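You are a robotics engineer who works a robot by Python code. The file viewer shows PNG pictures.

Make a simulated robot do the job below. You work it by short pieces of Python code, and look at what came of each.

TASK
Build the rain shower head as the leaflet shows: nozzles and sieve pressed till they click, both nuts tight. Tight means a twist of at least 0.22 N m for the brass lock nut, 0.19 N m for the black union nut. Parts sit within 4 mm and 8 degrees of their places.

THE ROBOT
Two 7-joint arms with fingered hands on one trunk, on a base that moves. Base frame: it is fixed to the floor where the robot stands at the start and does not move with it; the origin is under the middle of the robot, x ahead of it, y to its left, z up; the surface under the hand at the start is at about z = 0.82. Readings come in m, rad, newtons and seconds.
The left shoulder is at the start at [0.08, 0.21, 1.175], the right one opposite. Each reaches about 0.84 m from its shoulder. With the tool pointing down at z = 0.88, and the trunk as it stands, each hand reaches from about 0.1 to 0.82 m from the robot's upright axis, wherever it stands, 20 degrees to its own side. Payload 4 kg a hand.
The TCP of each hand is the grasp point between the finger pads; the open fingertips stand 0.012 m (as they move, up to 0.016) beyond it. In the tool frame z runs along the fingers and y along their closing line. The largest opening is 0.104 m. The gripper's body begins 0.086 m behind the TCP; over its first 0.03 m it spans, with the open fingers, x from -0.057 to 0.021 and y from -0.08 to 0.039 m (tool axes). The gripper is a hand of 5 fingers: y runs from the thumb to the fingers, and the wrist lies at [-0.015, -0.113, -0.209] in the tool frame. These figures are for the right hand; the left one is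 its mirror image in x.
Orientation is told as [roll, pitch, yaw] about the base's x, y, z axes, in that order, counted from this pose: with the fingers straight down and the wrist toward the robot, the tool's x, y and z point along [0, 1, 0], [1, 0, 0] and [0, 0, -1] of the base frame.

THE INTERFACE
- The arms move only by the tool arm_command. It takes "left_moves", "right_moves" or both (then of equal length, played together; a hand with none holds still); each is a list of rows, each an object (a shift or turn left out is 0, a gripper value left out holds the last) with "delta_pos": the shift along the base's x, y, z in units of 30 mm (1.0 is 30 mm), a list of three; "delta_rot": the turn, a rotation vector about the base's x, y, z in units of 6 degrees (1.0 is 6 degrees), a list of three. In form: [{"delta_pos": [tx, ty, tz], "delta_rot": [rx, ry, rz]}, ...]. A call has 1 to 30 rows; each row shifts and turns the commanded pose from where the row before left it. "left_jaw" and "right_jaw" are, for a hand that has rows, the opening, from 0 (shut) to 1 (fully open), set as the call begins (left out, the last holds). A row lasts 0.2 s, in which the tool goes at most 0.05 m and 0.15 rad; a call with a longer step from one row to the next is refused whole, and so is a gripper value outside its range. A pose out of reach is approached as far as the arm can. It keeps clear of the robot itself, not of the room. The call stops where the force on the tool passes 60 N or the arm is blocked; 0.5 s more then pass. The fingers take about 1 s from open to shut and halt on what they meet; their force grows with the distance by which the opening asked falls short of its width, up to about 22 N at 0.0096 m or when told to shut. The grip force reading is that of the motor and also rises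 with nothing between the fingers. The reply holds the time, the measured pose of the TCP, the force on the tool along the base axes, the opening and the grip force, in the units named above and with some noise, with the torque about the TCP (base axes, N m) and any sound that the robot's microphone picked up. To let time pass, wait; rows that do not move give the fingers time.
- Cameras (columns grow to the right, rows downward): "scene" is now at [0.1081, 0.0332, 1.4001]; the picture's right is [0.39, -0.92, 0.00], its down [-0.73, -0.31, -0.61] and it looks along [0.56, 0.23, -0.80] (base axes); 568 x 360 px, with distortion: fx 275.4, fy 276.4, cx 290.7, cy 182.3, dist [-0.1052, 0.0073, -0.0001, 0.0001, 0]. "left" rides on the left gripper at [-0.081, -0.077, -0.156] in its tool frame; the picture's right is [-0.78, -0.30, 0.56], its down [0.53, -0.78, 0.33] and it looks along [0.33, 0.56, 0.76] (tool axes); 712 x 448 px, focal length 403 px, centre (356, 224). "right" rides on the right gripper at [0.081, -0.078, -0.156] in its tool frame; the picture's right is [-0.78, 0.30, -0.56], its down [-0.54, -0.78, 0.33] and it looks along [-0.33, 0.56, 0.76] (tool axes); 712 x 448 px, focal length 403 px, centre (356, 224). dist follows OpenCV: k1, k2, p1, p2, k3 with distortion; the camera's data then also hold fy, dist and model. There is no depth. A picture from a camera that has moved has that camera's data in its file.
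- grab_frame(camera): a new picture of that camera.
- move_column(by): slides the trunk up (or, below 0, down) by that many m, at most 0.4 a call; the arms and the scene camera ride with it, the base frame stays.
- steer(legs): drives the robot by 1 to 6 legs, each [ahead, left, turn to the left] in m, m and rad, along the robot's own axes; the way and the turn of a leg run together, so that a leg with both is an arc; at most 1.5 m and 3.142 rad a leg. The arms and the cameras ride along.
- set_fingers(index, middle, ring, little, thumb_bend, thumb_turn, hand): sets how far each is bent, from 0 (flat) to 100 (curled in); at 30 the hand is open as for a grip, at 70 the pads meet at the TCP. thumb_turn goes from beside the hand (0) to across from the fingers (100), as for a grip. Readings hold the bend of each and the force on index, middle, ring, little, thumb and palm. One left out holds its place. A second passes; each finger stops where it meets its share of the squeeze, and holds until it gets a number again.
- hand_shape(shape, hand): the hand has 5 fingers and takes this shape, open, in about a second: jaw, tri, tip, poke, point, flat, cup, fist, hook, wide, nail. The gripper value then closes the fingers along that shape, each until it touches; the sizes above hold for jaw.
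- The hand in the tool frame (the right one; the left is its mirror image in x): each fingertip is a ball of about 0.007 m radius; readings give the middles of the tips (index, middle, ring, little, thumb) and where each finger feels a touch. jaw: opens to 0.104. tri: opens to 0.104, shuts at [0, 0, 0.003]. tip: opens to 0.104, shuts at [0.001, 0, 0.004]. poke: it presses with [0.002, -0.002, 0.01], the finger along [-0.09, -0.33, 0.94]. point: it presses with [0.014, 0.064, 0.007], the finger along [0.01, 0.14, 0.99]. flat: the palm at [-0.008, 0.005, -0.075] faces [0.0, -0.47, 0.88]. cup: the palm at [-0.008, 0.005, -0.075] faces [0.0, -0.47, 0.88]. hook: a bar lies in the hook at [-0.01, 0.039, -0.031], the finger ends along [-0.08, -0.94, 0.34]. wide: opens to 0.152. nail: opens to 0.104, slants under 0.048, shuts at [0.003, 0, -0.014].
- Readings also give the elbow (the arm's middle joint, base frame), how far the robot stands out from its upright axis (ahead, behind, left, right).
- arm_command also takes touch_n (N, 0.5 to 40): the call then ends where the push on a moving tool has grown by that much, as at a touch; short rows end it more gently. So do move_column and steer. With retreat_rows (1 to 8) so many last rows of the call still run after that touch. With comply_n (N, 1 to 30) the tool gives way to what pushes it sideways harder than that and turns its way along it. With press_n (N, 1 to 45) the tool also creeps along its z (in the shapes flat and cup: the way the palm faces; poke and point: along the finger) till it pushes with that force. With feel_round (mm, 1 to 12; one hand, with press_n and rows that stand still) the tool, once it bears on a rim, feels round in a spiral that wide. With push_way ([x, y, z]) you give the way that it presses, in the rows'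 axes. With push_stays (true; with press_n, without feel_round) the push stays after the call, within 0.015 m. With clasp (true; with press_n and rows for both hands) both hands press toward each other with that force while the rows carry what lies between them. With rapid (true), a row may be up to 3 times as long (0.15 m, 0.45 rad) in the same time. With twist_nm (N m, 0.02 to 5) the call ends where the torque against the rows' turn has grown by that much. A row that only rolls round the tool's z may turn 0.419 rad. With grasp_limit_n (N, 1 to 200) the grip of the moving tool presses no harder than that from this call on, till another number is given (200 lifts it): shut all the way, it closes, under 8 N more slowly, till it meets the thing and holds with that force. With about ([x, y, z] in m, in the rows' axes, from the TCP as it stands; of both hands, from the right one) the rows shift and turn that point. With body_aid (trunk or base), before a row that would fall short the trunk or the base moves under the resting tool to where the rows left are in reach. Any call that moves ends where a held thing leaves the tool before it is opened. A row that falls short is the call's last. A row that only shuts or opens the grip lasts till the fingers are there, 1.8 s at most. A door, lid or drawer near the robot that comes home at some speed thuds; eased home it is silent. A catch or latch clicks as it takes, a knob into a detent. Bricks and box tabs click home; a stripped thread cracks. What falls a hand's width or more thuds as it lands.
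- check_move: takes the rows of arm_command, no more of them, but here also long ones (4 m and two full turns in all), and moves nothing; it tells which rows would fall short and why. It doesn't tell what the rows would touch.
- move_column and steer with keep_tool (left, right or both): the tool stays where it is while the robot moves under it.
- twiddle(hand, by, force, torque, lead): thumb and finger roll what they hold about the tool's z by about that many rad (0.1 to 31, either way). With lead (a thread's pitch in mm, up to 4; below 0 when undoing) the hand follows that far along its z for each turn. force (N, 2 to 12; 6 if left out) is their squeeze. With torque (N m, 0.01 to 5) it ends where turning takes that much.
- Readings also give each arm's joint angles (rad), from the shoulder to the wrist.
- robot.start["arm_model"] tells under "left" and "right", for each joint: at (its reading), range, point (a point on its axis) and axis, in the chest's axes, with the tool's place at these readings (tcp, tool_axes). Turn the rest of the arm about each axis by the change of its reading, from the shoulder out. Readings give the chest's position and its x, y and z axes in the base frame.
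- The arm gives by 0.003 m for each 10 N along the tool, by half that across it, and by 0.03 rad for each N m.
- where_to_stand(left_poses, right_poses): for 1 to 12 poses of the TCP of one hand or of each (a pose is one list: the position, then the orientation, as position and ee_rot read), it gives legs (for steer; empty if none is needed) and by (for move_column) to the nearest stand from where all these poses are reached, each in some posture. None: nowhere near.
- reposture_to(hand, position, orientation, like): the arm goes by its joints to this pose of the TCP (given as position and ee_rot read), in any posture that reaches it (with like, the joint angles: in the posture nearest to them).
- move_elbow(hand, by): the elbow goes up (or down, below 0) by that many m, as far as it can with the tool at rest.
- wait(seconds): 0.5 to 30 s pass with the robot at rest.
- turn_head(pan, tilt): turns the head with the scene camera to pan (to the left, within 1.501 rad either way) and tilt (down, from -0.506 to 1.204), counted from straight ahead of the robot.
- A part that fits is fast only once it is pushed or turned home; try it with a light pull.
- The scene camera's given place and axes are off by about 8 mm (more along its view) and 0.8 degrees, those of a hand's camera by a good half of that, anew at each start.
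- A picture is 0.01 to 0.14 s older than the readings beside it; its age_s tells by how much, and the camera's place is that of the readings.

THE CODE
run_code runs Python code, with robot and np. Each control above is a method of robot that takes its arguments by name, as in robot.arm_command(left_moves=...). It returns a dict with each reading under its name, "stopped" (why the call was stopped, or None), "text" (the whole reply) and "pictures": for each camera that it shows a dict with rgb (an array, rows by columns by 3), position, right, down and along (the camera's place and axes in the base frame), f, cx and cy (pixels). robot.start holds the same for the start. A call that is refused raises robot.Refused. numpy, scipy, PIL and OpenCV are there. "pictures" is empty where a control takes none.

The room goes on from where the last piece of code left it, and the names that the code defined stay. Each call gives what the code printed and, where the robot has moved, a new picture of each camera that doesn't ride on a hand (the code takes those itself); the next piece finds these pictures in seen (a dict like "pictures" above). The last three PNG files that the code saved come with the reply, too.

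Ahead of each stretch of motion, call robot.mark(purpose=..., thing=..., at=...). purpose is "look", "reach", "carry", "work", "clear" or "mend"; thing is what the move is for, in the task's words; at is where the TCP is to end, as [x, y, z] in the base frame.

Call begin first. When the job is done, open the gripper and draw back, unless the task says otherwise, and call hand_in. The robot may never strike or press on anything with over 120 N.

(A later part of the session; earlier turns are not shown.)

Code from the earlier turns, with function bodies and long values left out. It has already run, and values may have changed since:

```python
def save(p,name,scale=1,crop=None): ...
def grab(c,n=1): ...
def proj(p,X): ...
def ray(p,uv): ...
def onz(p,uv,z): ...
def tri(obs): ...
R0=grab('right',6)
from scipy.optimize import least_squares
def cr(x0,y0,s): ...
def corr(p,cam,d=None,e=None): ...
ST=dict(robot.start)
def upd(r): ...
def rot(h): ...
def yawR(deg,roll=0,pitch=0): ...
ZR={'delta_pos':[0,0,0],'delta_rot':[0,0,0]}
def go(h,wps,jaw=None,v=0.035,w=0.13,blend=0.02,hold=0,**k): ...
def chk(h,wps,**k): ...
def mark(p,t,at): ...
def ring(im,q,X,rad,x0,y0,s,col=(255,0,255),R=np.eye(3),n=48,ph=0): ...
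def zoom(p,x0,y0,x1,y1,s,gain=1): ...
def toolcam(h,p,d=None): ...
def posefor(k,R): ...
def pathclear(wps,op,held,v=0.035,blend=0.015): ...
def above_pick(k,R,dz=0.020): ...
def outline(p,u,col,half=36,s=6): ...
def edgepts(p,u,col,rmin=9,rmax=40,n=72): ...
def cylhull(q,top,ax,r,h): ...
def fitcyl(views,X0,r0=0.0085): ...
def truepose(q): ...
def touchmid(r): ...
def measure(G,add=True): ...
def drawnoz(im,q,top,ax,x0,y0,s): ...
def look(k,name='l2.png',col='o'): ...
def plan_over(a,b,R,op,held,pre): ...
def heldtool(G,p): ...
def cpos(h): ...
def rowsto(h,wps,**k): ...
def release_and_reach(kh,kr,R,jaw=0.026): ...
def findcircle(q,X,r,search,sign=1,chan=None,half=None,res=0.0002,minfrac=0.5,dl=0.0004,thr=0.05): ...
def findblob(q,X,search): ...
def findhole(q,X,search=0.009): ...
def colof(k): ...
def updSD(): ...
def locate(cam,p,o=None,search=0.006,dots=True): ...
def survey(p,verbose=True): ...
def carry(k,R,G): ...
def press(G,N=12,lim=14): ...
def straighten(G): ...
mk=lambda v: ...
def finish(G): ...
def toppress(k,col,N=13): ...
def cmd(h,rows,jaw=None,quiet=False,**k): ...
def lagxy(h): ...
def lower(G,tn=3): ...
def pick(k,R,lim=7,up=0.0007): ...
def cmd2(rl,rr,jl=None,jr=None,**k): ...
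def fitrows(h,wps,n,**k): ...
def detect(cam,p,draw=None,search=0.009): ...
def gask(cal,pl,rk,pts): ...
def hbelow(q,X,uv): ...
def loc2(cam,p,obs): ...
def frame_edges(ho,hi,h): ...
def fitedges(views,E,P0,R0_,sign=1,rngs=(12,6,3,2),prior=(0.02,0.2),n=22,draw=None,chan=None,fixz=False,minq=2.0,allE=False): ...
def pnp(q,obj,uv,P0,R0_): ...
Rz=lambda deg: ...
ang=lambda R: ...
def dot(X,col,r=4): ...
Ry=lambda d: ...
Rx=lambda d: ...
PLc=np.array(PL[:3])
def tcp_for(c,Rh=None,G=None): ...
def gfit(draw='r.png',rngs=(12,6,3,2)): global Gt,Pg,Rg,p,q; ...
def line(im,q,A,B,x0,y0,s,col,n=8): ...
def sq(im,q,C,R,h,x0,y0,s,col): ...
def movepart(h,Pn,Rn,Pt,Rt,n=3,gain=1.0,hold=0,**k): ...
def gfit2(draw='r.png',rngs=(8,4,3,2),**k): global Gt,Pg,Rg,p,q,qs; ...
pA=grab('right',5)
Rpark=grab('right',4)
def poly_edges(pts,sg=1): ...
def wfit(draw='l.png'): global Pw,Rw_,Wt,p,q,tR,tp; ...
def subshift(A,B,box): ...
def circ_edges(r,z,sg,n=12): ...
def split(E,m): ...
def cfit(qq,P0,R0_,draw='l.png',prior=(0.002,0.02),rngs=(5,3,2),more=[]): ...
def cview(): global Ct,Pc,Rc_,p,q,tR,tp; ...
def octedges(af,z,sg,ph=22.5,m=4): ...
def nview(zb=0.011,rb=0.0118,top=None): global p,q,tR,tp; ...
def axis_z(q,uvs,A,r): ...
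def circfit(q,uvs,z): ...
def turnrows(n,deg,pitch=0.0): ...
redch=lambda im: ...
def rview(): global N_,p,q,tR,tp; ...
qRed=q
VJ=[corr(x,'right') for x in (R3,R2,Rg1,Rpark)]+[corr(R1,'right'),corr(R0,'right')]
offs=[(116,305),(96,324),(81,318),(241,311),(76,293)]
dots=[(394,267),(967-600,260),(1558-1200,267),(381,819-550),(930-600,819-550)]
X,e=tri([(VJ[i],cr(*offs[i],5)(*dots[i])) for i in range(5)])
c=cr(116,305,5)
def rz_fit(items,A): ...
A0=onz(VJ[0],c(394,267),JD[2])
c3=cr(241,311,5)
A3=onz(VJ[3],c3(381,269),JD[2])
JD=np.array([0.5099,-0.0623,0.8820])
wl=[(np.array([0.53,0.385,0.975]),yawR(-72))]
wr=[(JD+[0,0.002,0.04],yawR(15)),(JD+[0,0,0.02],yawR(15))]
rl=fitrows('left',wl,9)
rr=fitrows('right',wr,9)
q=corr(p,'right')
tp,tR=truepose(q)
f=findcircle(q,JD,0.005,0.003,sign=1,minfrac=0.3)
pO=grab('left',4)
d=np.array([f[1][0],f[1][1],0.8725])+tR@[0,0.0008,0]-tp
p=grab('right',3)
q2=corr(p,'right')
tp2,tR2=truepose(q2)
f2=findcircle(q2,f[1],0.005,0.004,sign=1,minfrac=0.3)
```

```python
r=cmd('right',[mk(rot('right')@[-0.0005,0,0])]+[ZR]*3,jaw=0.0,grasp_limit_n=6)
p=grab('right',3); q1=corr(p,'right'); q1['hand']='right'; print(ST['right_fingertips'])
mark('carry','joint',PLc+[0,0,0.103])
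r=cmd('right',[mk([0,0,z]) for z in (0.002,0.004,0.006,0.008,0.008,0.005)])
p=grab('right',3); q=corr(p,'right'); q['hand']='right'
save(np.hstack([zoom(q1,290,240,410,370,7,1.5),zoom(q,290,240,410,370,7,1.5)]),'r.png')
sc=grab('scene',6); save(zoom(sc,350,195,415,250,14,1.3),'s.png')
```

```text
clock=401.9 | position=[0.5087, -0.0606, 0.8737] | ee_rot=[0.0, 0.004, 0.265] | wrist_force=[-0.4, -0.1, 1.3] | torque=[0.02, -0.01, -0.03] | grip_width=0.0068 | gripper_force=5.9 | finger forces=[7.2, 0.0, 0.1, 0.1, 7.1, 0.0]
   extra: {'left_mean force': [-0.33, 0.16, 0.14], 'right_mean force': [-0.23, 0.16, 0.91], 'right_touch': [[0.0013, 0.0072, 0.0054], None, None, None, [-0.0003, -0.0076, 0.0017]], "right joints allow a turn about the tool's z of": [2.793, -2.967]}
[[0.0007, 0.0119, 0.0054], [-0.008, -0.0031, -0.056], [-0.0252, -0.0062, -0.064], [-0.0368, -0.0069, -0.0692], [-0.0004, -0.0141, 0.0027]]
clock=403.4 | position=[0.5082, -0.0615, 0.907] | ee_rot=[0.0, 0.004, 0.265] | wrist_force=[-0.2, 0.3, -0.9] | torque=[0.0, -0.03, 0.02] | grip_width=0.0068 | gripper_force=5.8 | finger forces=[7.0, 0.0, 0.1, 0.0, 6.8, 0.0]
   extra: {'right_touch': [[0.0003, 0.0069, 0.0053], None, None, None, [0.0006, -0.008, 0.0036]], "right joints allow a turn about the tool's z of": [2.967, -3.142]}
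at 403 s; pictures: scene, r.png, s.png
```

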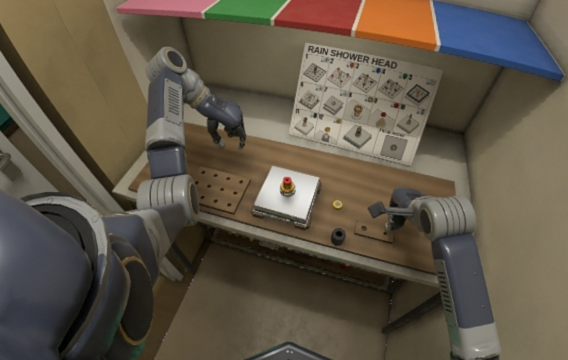

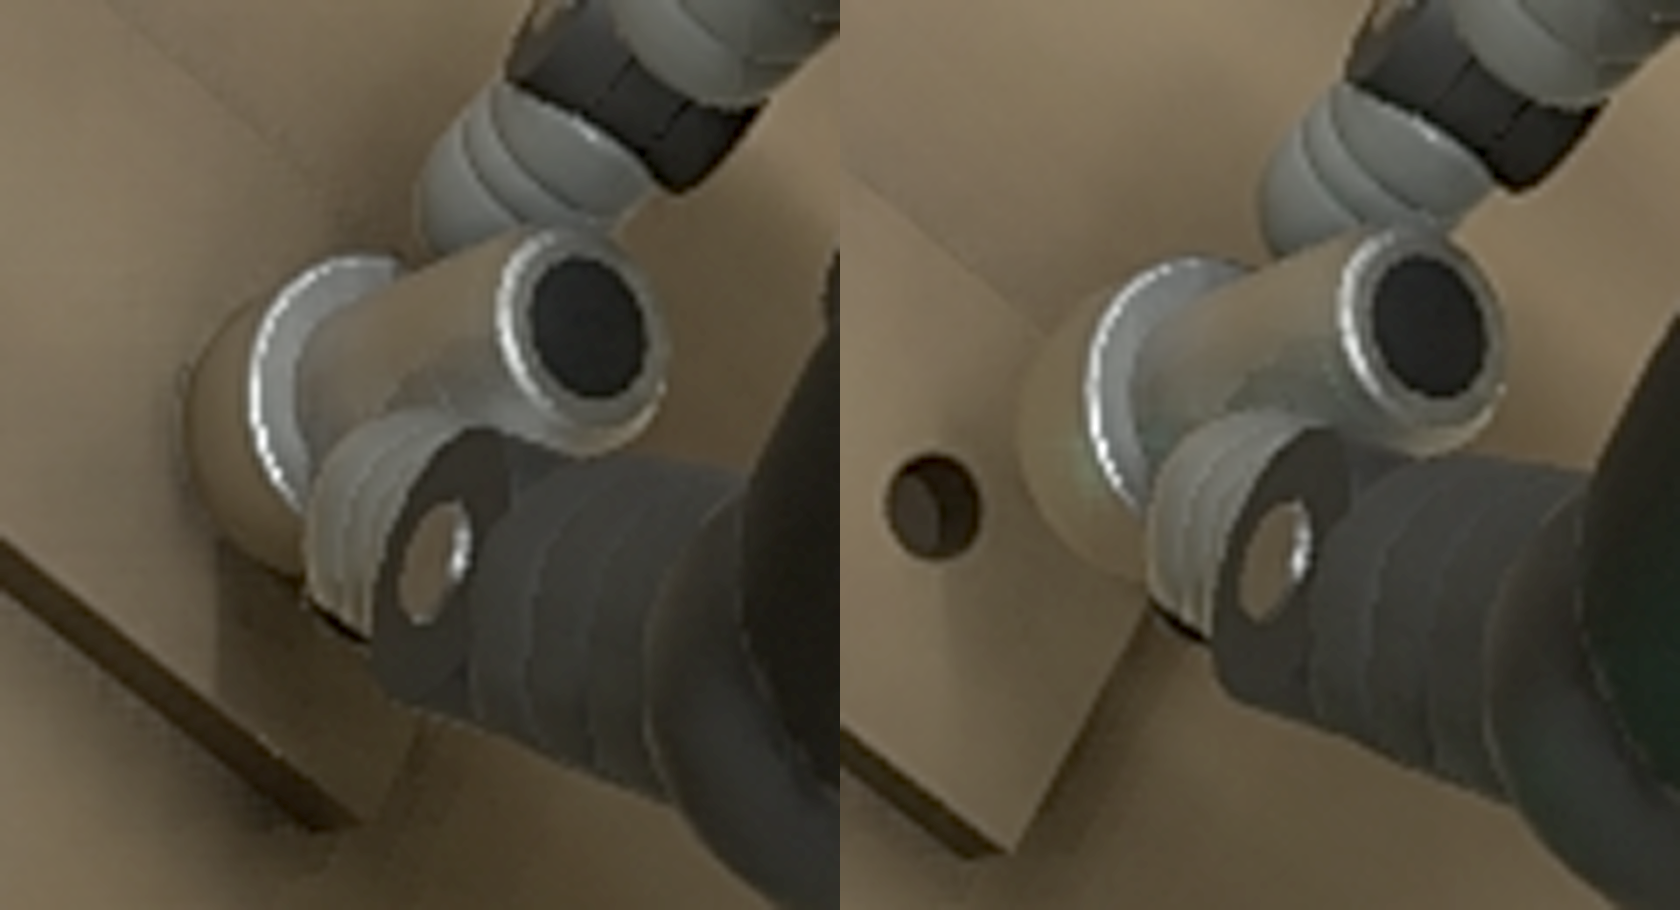

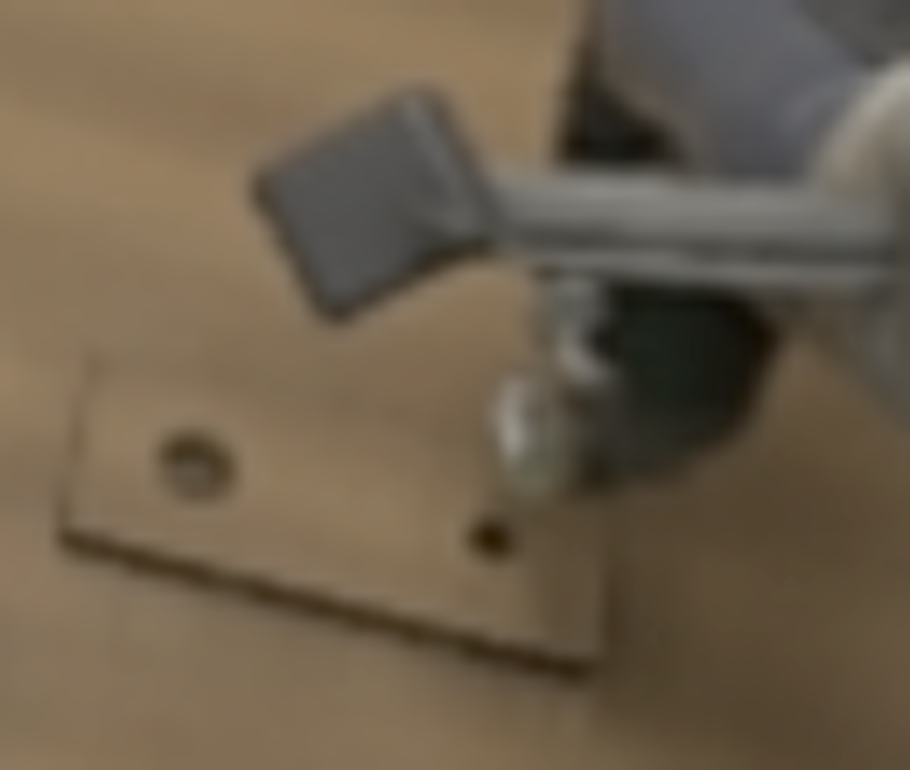

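```python
c=cr(290,240,7); tp,tR=truepose(q); tp1,tR1=truepose(q1)
qt=toolcam('right',q)
def ony(qq,uv,y): d=ray(qq,uv); return qq['position']+d*(y-qq['position'][1])/d[1]
Jt=ony(qt,c(588,327),-0.0005); print('dot in tool',Jt)
def zr(qq,uvs,A,r,z0):
    s=least_squares(lambda z:np.linalg.norm((onz(qq,np.array(uvs),z[0])-A)[:,:2],axis=1)-r,[z0],x_scale=1e-3); return round(s.x[0],4),np.round(s.fun*1e3,1)
print('flange top',zr(qt,[c(u-840,v) for u,v in[(1195,255),(1110,310),(1086,400),(1110,485)]],Jt,0.011,0.016))
print('flange base',zr(qt,[c(u-840,v) for u,v in[(1050,345),(1018,430),(1040,515),(1110,575)]],Jt,0.011,0.028))
ax=tp1+tR1@Jt; print(ax); print('holder top',zr(q,[c(u-840,v) for u,v in[(934,453),(886,508),(934,562),(982,508)]],ax,0.0045,0.844))
print(circfit(q,[c(u-840,v) for u,v in[(934,453),(886,508),(934,562),(982,508)]],0.844),circfit(q,[c(u-840,v) for u,v in[(905,462),(937,490),(940,525),(922,555)]],0.834))
```

```text
dot in tool [-0.0004 -0.0005 -0.0086]
flange top (np.float64(0.0177), array([ 0.1, -0.2, -0. ,  0.2]))
flange base (np.float64(0.028), array([-1. , -0.1,  0.4,  0.4]))
[ 0.509  -0.0613  0.8825]
holder top (np.float64(0.8428), array([0.2, 0.1, 0.1, 0.1]))
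(array([ 0.5084, -0.0609,  0.844 ]), np.float64(0.0045857905747009806)) (array([ 0.5103, -0.061 ,  0.834 ]), np.float64(0.00448974514130785))
at 403 s; pictures: none, as the robot has not moved
```

```python
REDT=PLc+[0.0003,0,0.0753]; Rj=yawR(30)
hov=REDT+[-0.0005,0,0.045]-Rj@[Jt[0],Jt[1],0]
wps=[(np.array([0.51,-0.02,0.96]),yawR(18)),(hov+[0,-0.04,0.016],Rj),(hov+[0,0,0.010],Rj),(hov,Rj)]
chk('right',wps+[(hov-[0,0,0.016],Rj)])
r=go('right',wps,v=0.028,blend=0.012,hold=1)
def jview():
    global p,q,tp,tR,qO
    p=grab('right',4); q=corr(p,'right'); q['hand']='right'; tp,tR=truepose(q); qO=corr(grab('left',4),'left')
    out=[]
    for qq,X in[(q,REDT+[0,0,0.012]),(qO,REDT+[0,0,0.012])]:
        u=proj(qq,X); x0,y0=max(0,int(u[0])-65),max(0,int(u[1])-65); s=7; im=zoom(qq,x0,y0,x0+130,y0+130,s,1.5); im2=im.copy(); print(x0,y0)
        for z,rr in[(0,0.0112),(0,0.004),(-0.008,0.0112)]: ring(im2,qq,REDT+[0,0,z],rr,x0,y0,s,(255,255,0))
        for z,rr in[(Jt[2],0.005),(0.0177,0.011),(0.030,0.011)]: ring(im2,qq,tp+tR@[Jt[0],Jt[1],z],rr,x0,y0,s,(0,255,255))
        out.append(np.hstack([im,im2]))
    save(out[0],'r.png'); save(out[1],'l.png'); print('flange base',np.round((tp+tR@[Jt[0],Jt[1],0.030]-REDT)*1e3,1))
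jview()
```

```text
every row is in reach
right fingertips at the last pose, as now bent (base frame): [[0.526, 0.225, 0.946], [0.518, 0.21, 1.01], [0.525, 0.194, 1.017], [0.53, 0.184, 1.022], [0.504, 0.211, 0.948]]
clock=406.7 | position=[0.5163, 0.2214, 0.9651] | ee_rot=[0.006, 0.0, 0.52] | wrist_force=[0.1, 0.3, -0.9] | torque=[0.02, 0.02, 0.02] | grip_width=0.0059 | gripper_force=3.4 | finger forces=[4.1, 0.0, 0.1, 0.0, 4.1, 0.1]
   extra: {'right_touch': [[0.0013, 0.0065, 0.0048], None, None, None, [-0.0003, -0.009, 0.0035]], "right joints allow a turn about the tool's z of": [1.047, -1.396]}
268 240
330 0
flange base [ 0.2  2.2 12.1]
at 407 s; pictures: scene, r.png, l.png
```

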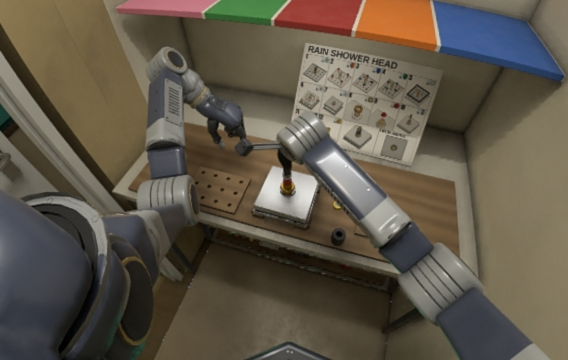

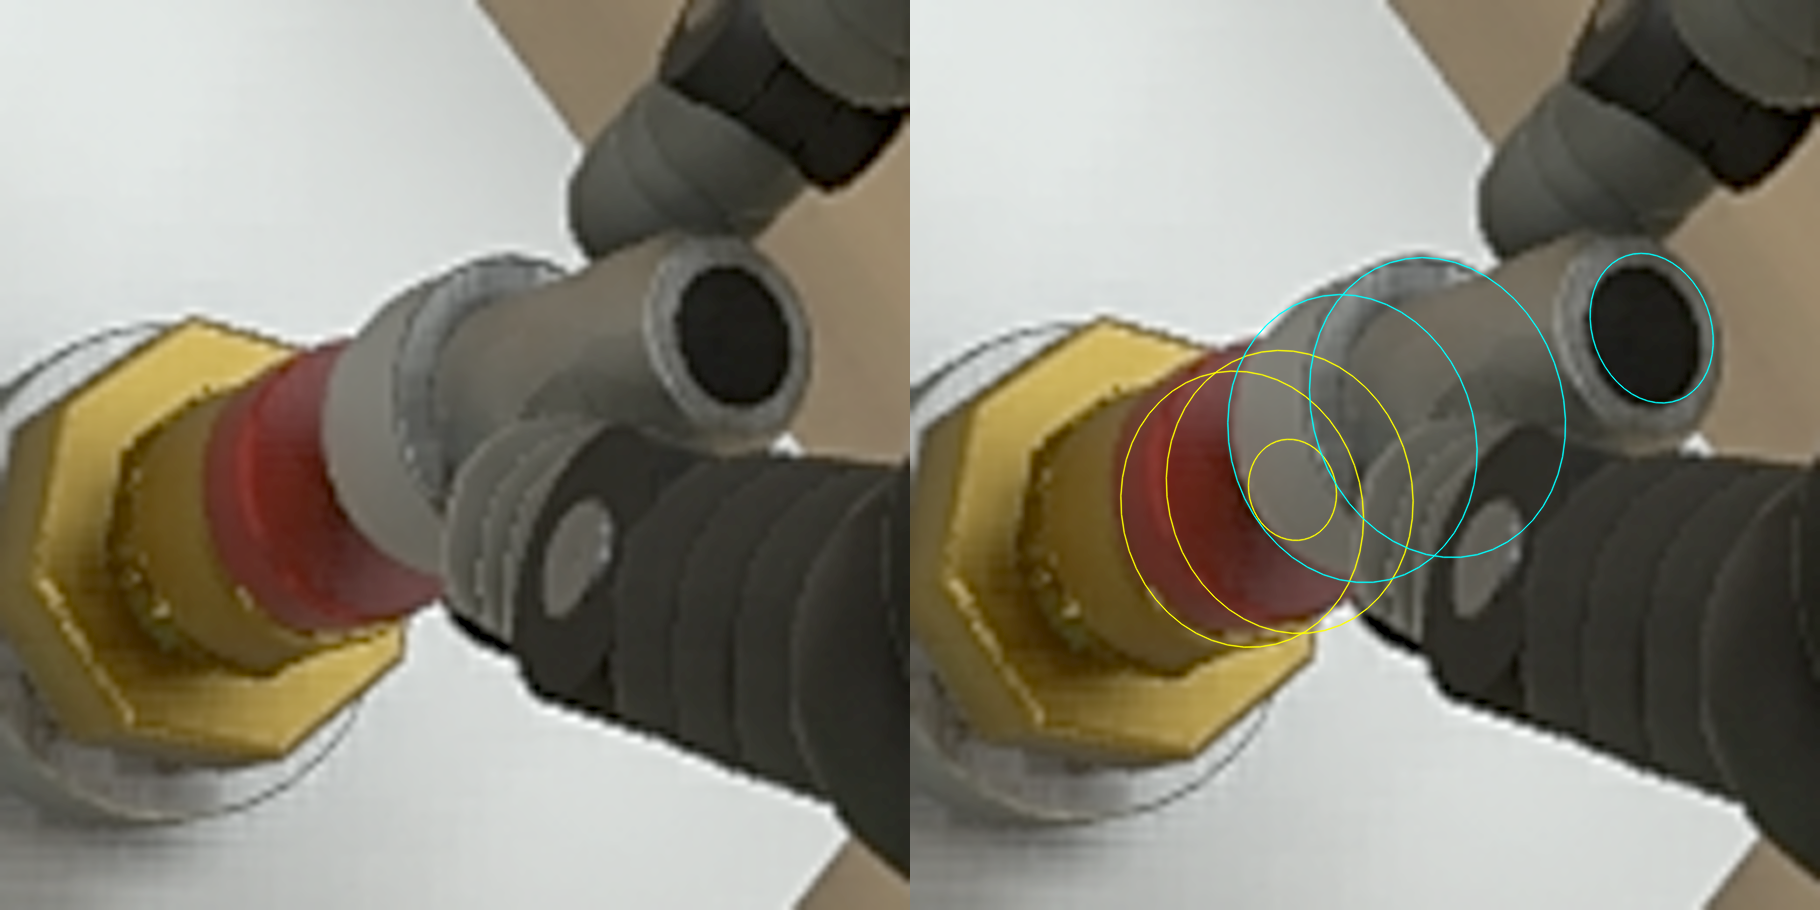

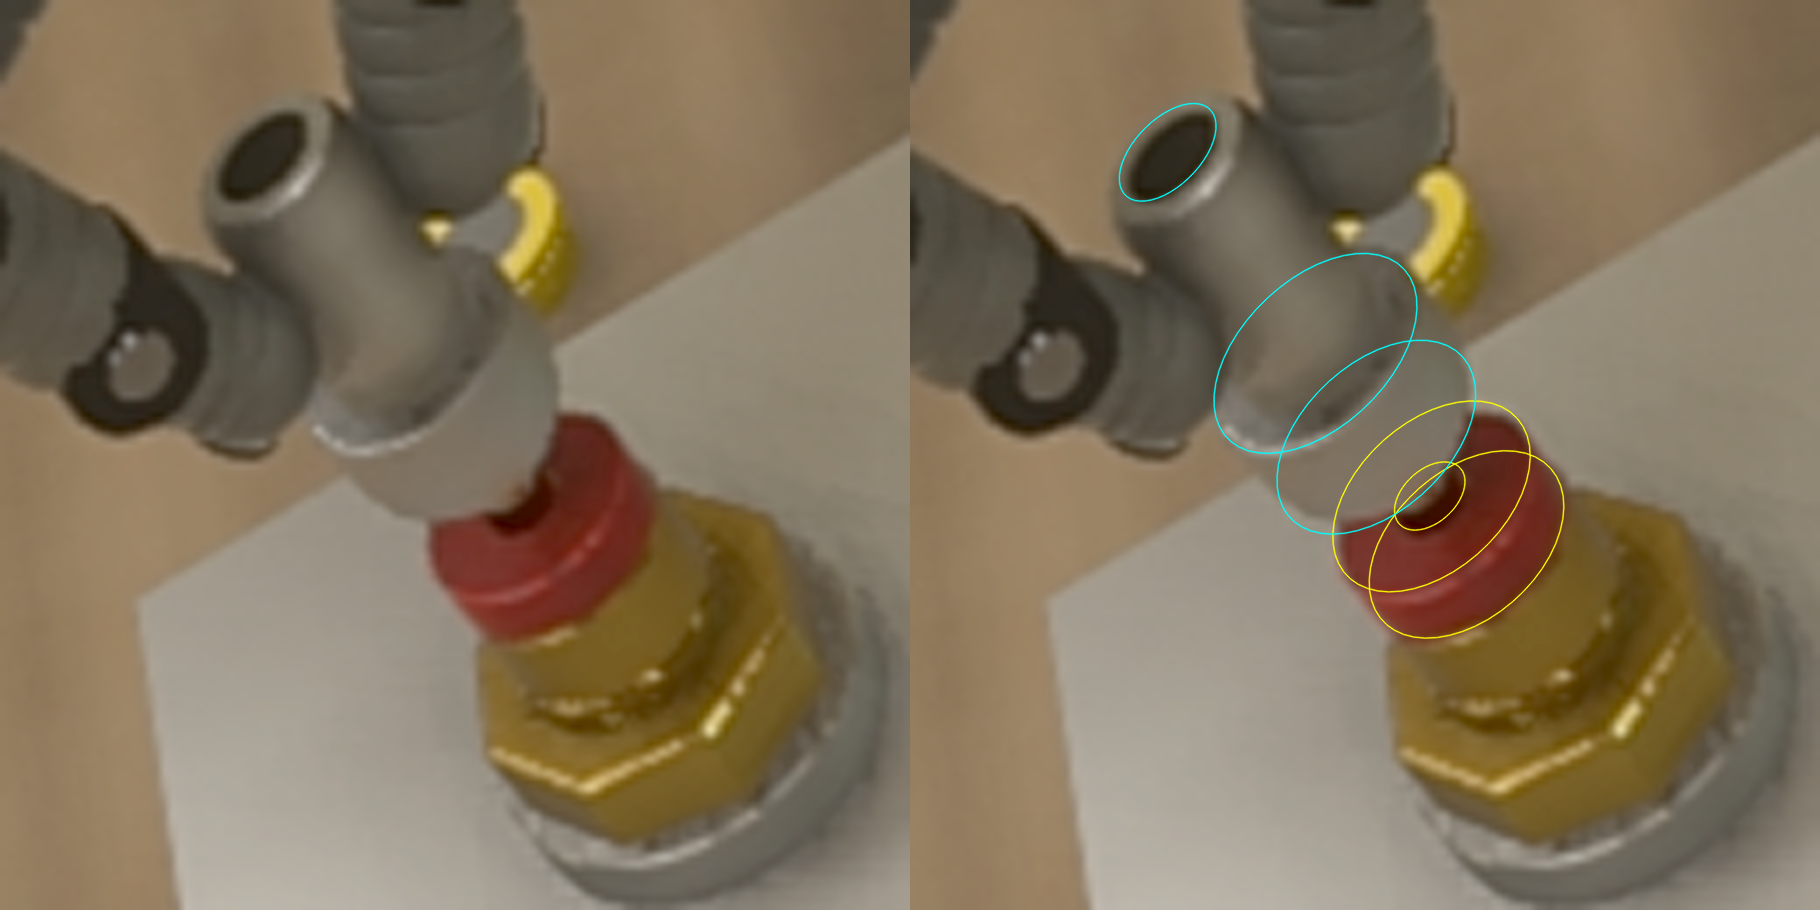

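```python
r=cmd('right',[mk([-0.00035,-0.0007,-0.001])]*2+[mk([0,0,-0.001])],grasp_limit_n=6,jaw=0.0)
jview()
```

```text
clock=408.2 | position=[0.5151, 0.2177, 0.9631] | ee_rot=[0.006, 0.0, 0.52] | wrist_force=[-0.4, 0.2, -1.2] | torque=[0.01, 0.02, 0.02] | grip_width=0.0059 | gripper_force=3.5 | finger forces=[4.3, 0.0, 0.0, 0.0, 4.0, 0.0]
   extra: {'right_touch': [[0.0003, 0.007, 0.0051], None, None, None, [-0.0003, -0.0093, 0.0038]], "right joints allow a turn about the tool's z of": [1.047, -1.396]}
267 233
330 0
flange base [-0.7 -1.  10.5]
at 408 s; pictures: scene, r.png, l.png
```

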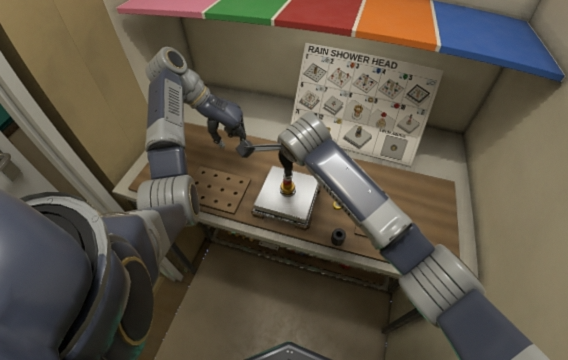

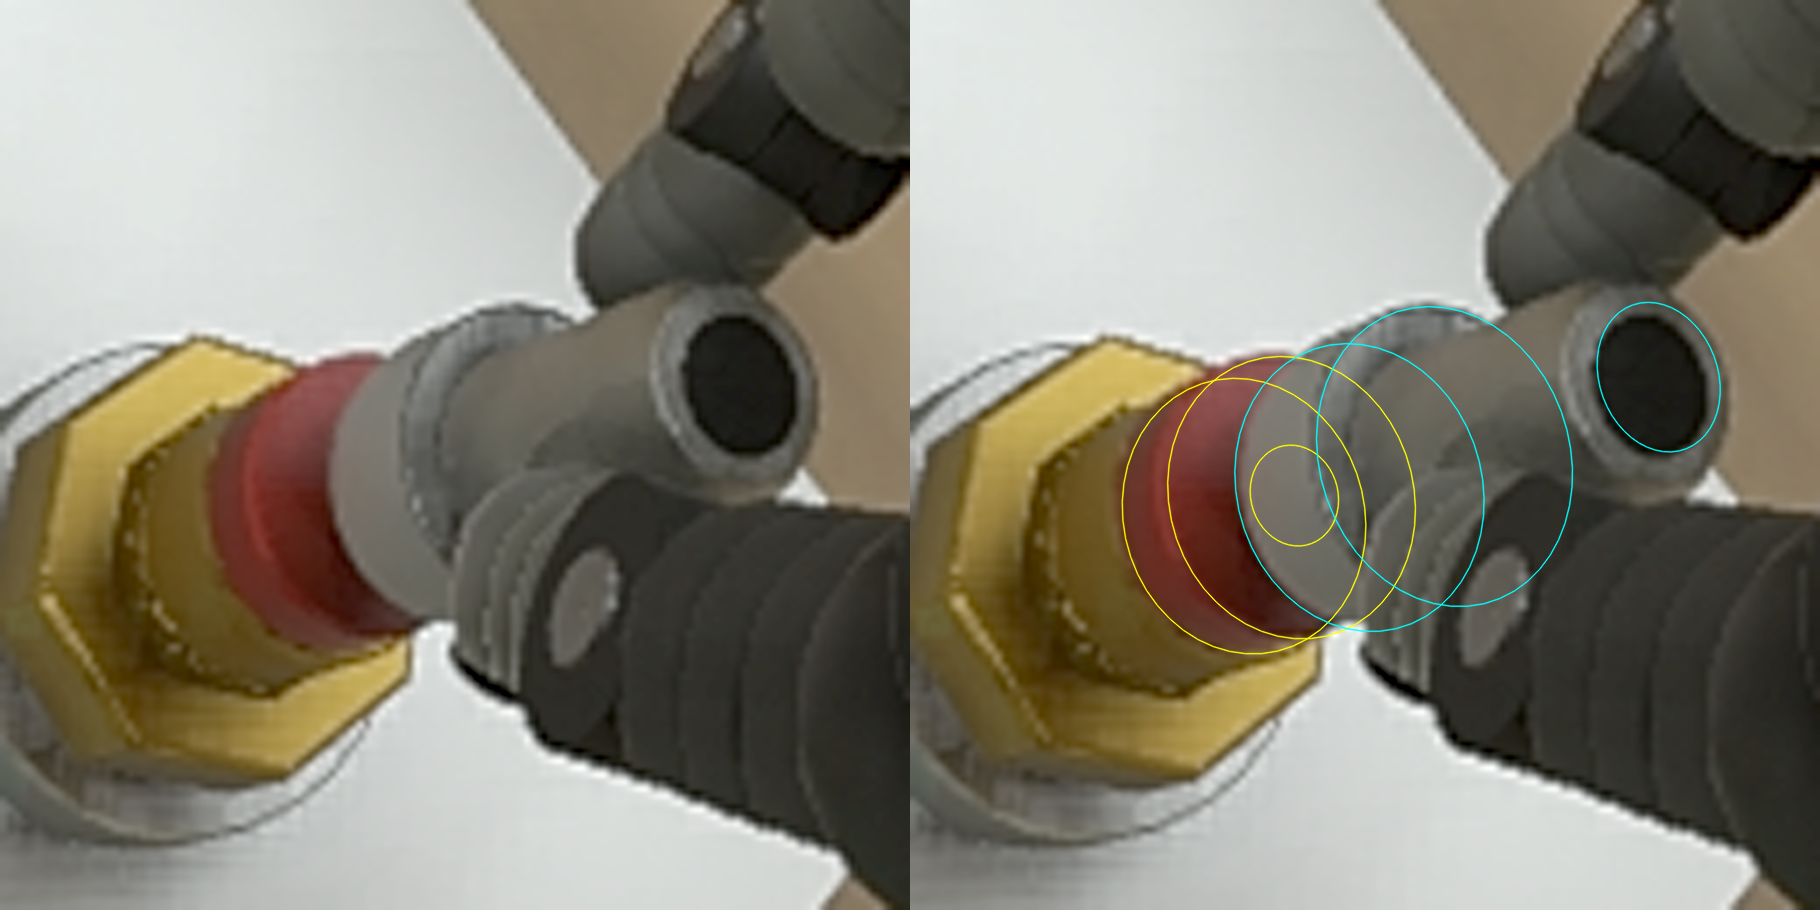

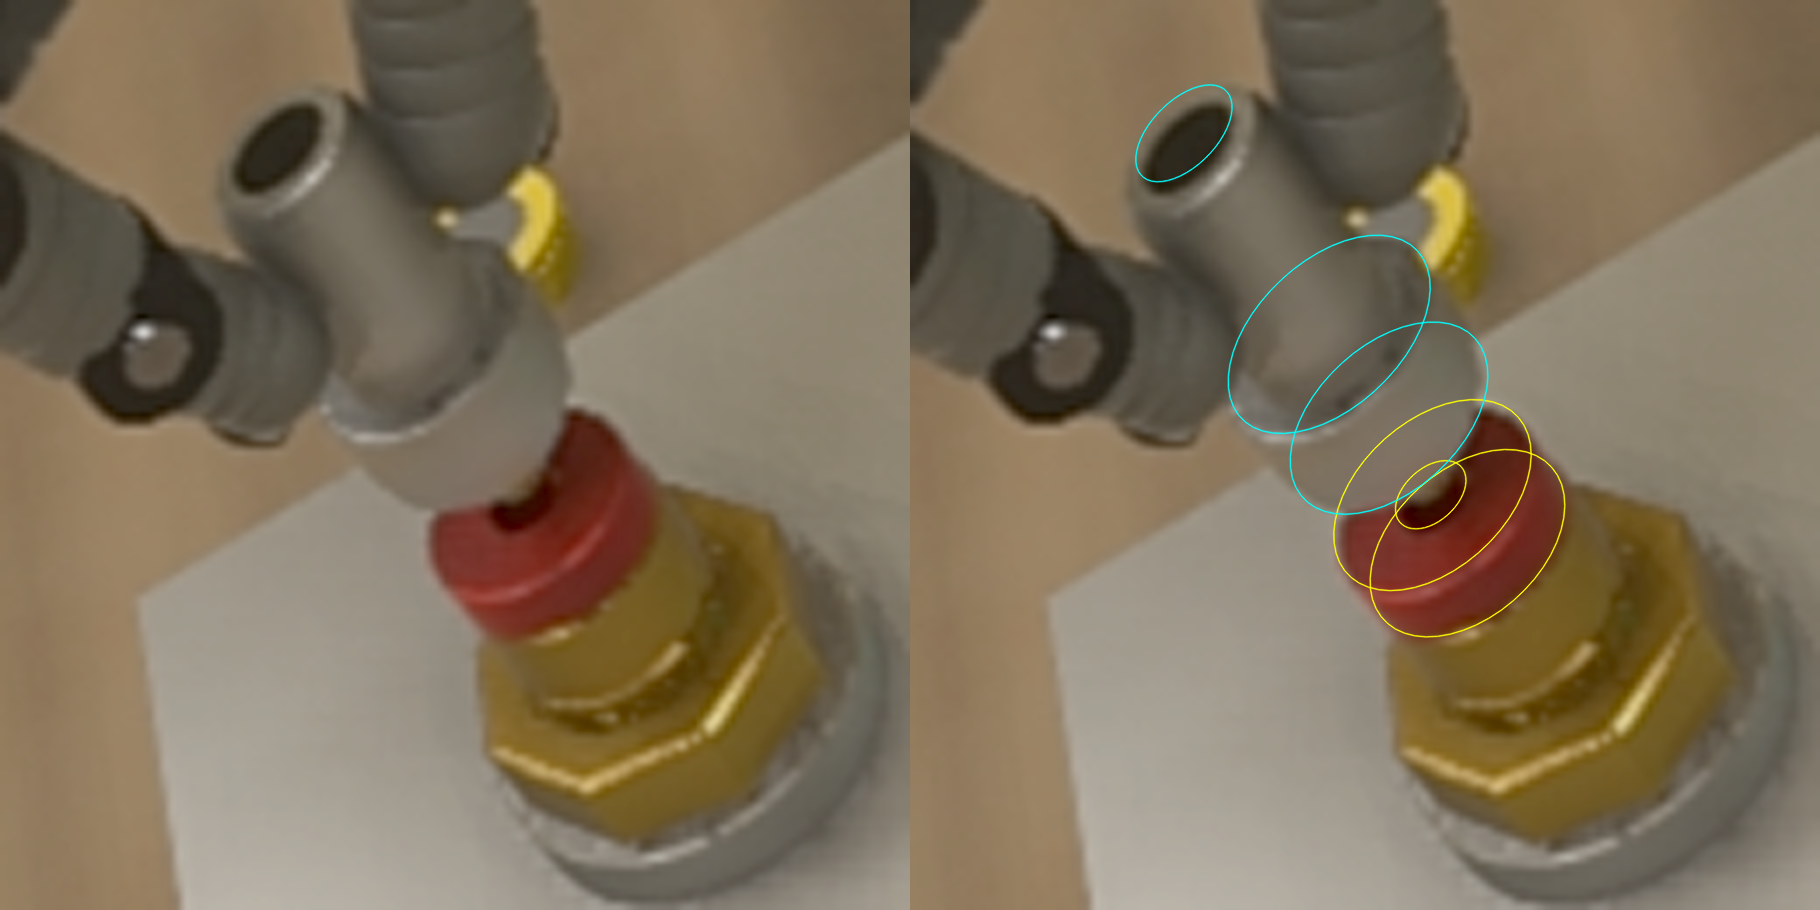

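```python
r=cmd('right',[mk([0.0002,0.0004,-0.001])]*2+[mk([0,0,-0.0014])]*10,touch_n=2.5)
jview()
```

```text
clock=410.7 | position=[0.5153, 0.2172, 0.9551] | ee_rot=[0.006, 0.0, 0.52] | wrist_force=[-1.0, 1.1, 0.3] | torque=[0.0, 0.0, 0.01] | grip_width=0.0059 | gripper_force=3.8 | finger forces=[4.7, 0.0, 0.0, 0.0, 4.7, 0.1]
   STOP: stopped in row 10 (right hand): the force on the tool changed by as much as was asked; the commanded pose now lies on the row's line, as far along as the tool got
   extra: {'right_touch': [[0.0015, 0.0068, 0.0049], None, None, None, [0.0, -0.0087, 0.0044]], "right joints allow a turn about the tool's z of": [1.047, -1.396], 'stopped in row 10 (right hand)': "the force on the tool changed by as much as was asked; the commanded pose now lies on the row's line, as far along as the tool got"}
275 229
331 0
flange base [-1.8 -1.3  3.3]
at 411 s; pictures: scene, r.png, l.png
```

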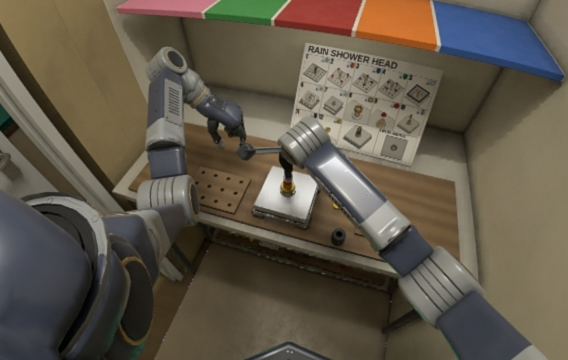

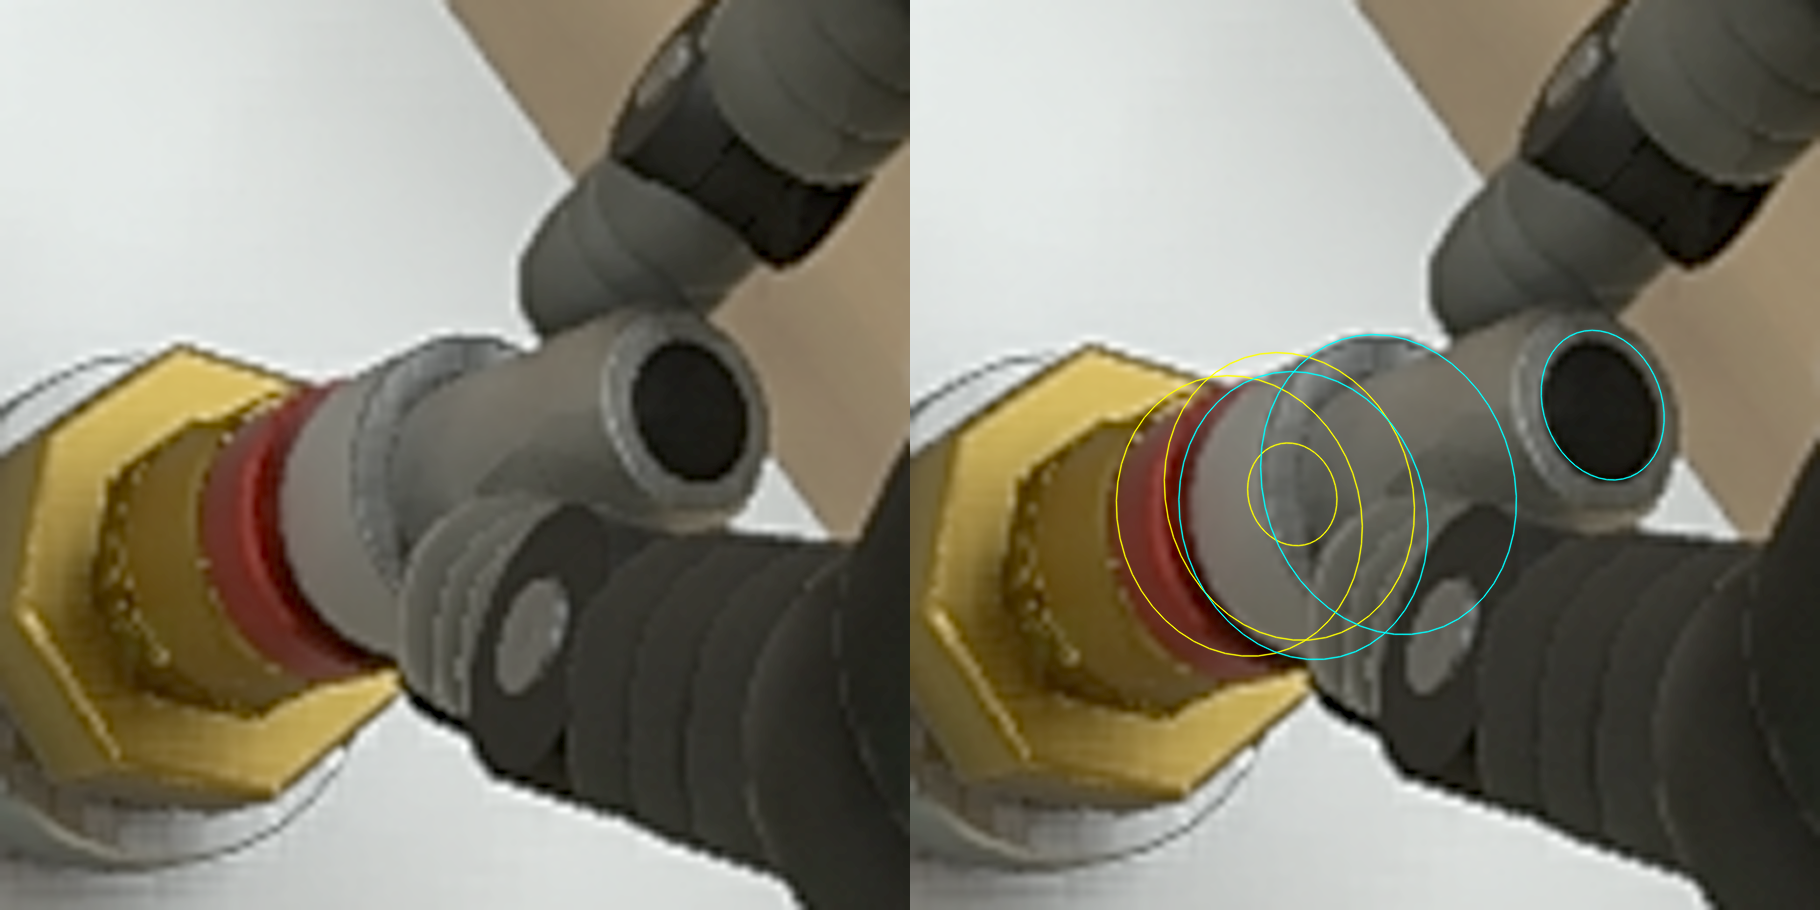

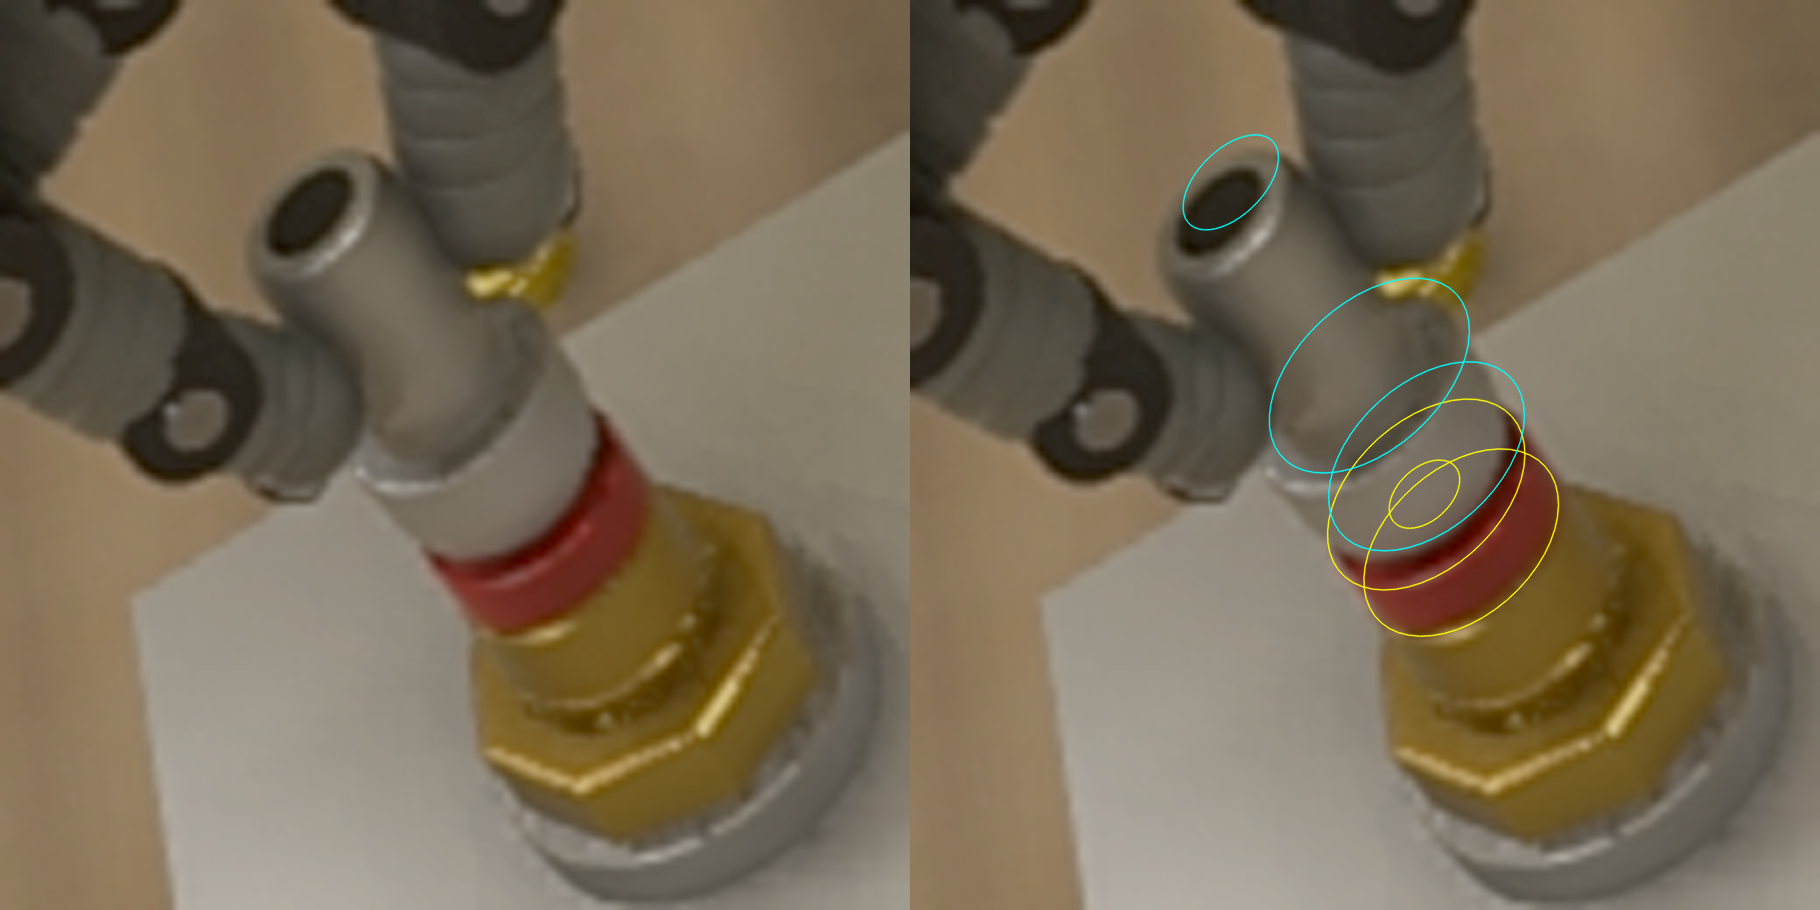

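```python
r=cmd('right',[mk([-0.0001,0.0003,-0.0014])]*2+[mk([0,0,-0.0014])]*6,touch_n=3.5)
jview()
```

```text
clock=412.0 | position=[0.5167, 0.2183, 0.9536] | ee_rot=[0.006, 0.0, 0.52] | wrist_force=[-0.1, -0.2, -0.4] | torque=[-0.03, -0.01, -0.02] | grip_width=0.0068 | gripper_force=4.6 | finger forces=[6.1, 0.1, 0.0, 0.1, 6.1, 0.1]
   STOP: stopped in row 4 (right hand): the force on the tool changed by as much as was asked; the commanded pose now lies on the row's line, as far along as the tool got
   extra: {'right_touch': [[0.0012, 0.0069, 0.0051], None, None, None, [-0.0013, -0.0094, 0.0037]], "right joints allow a turn about the tool's z of": [1.047, -1.396], 'stopped in row 4 (right hand)': "the force on the tool changed by as much as was asked; the commanded pose now lies on the row's line, as far along as the tool got"}
275 231
331 0
flange base [-0.3 -0.9  2.2]
at 412 s; pictures: scene, r.png, l.png
```

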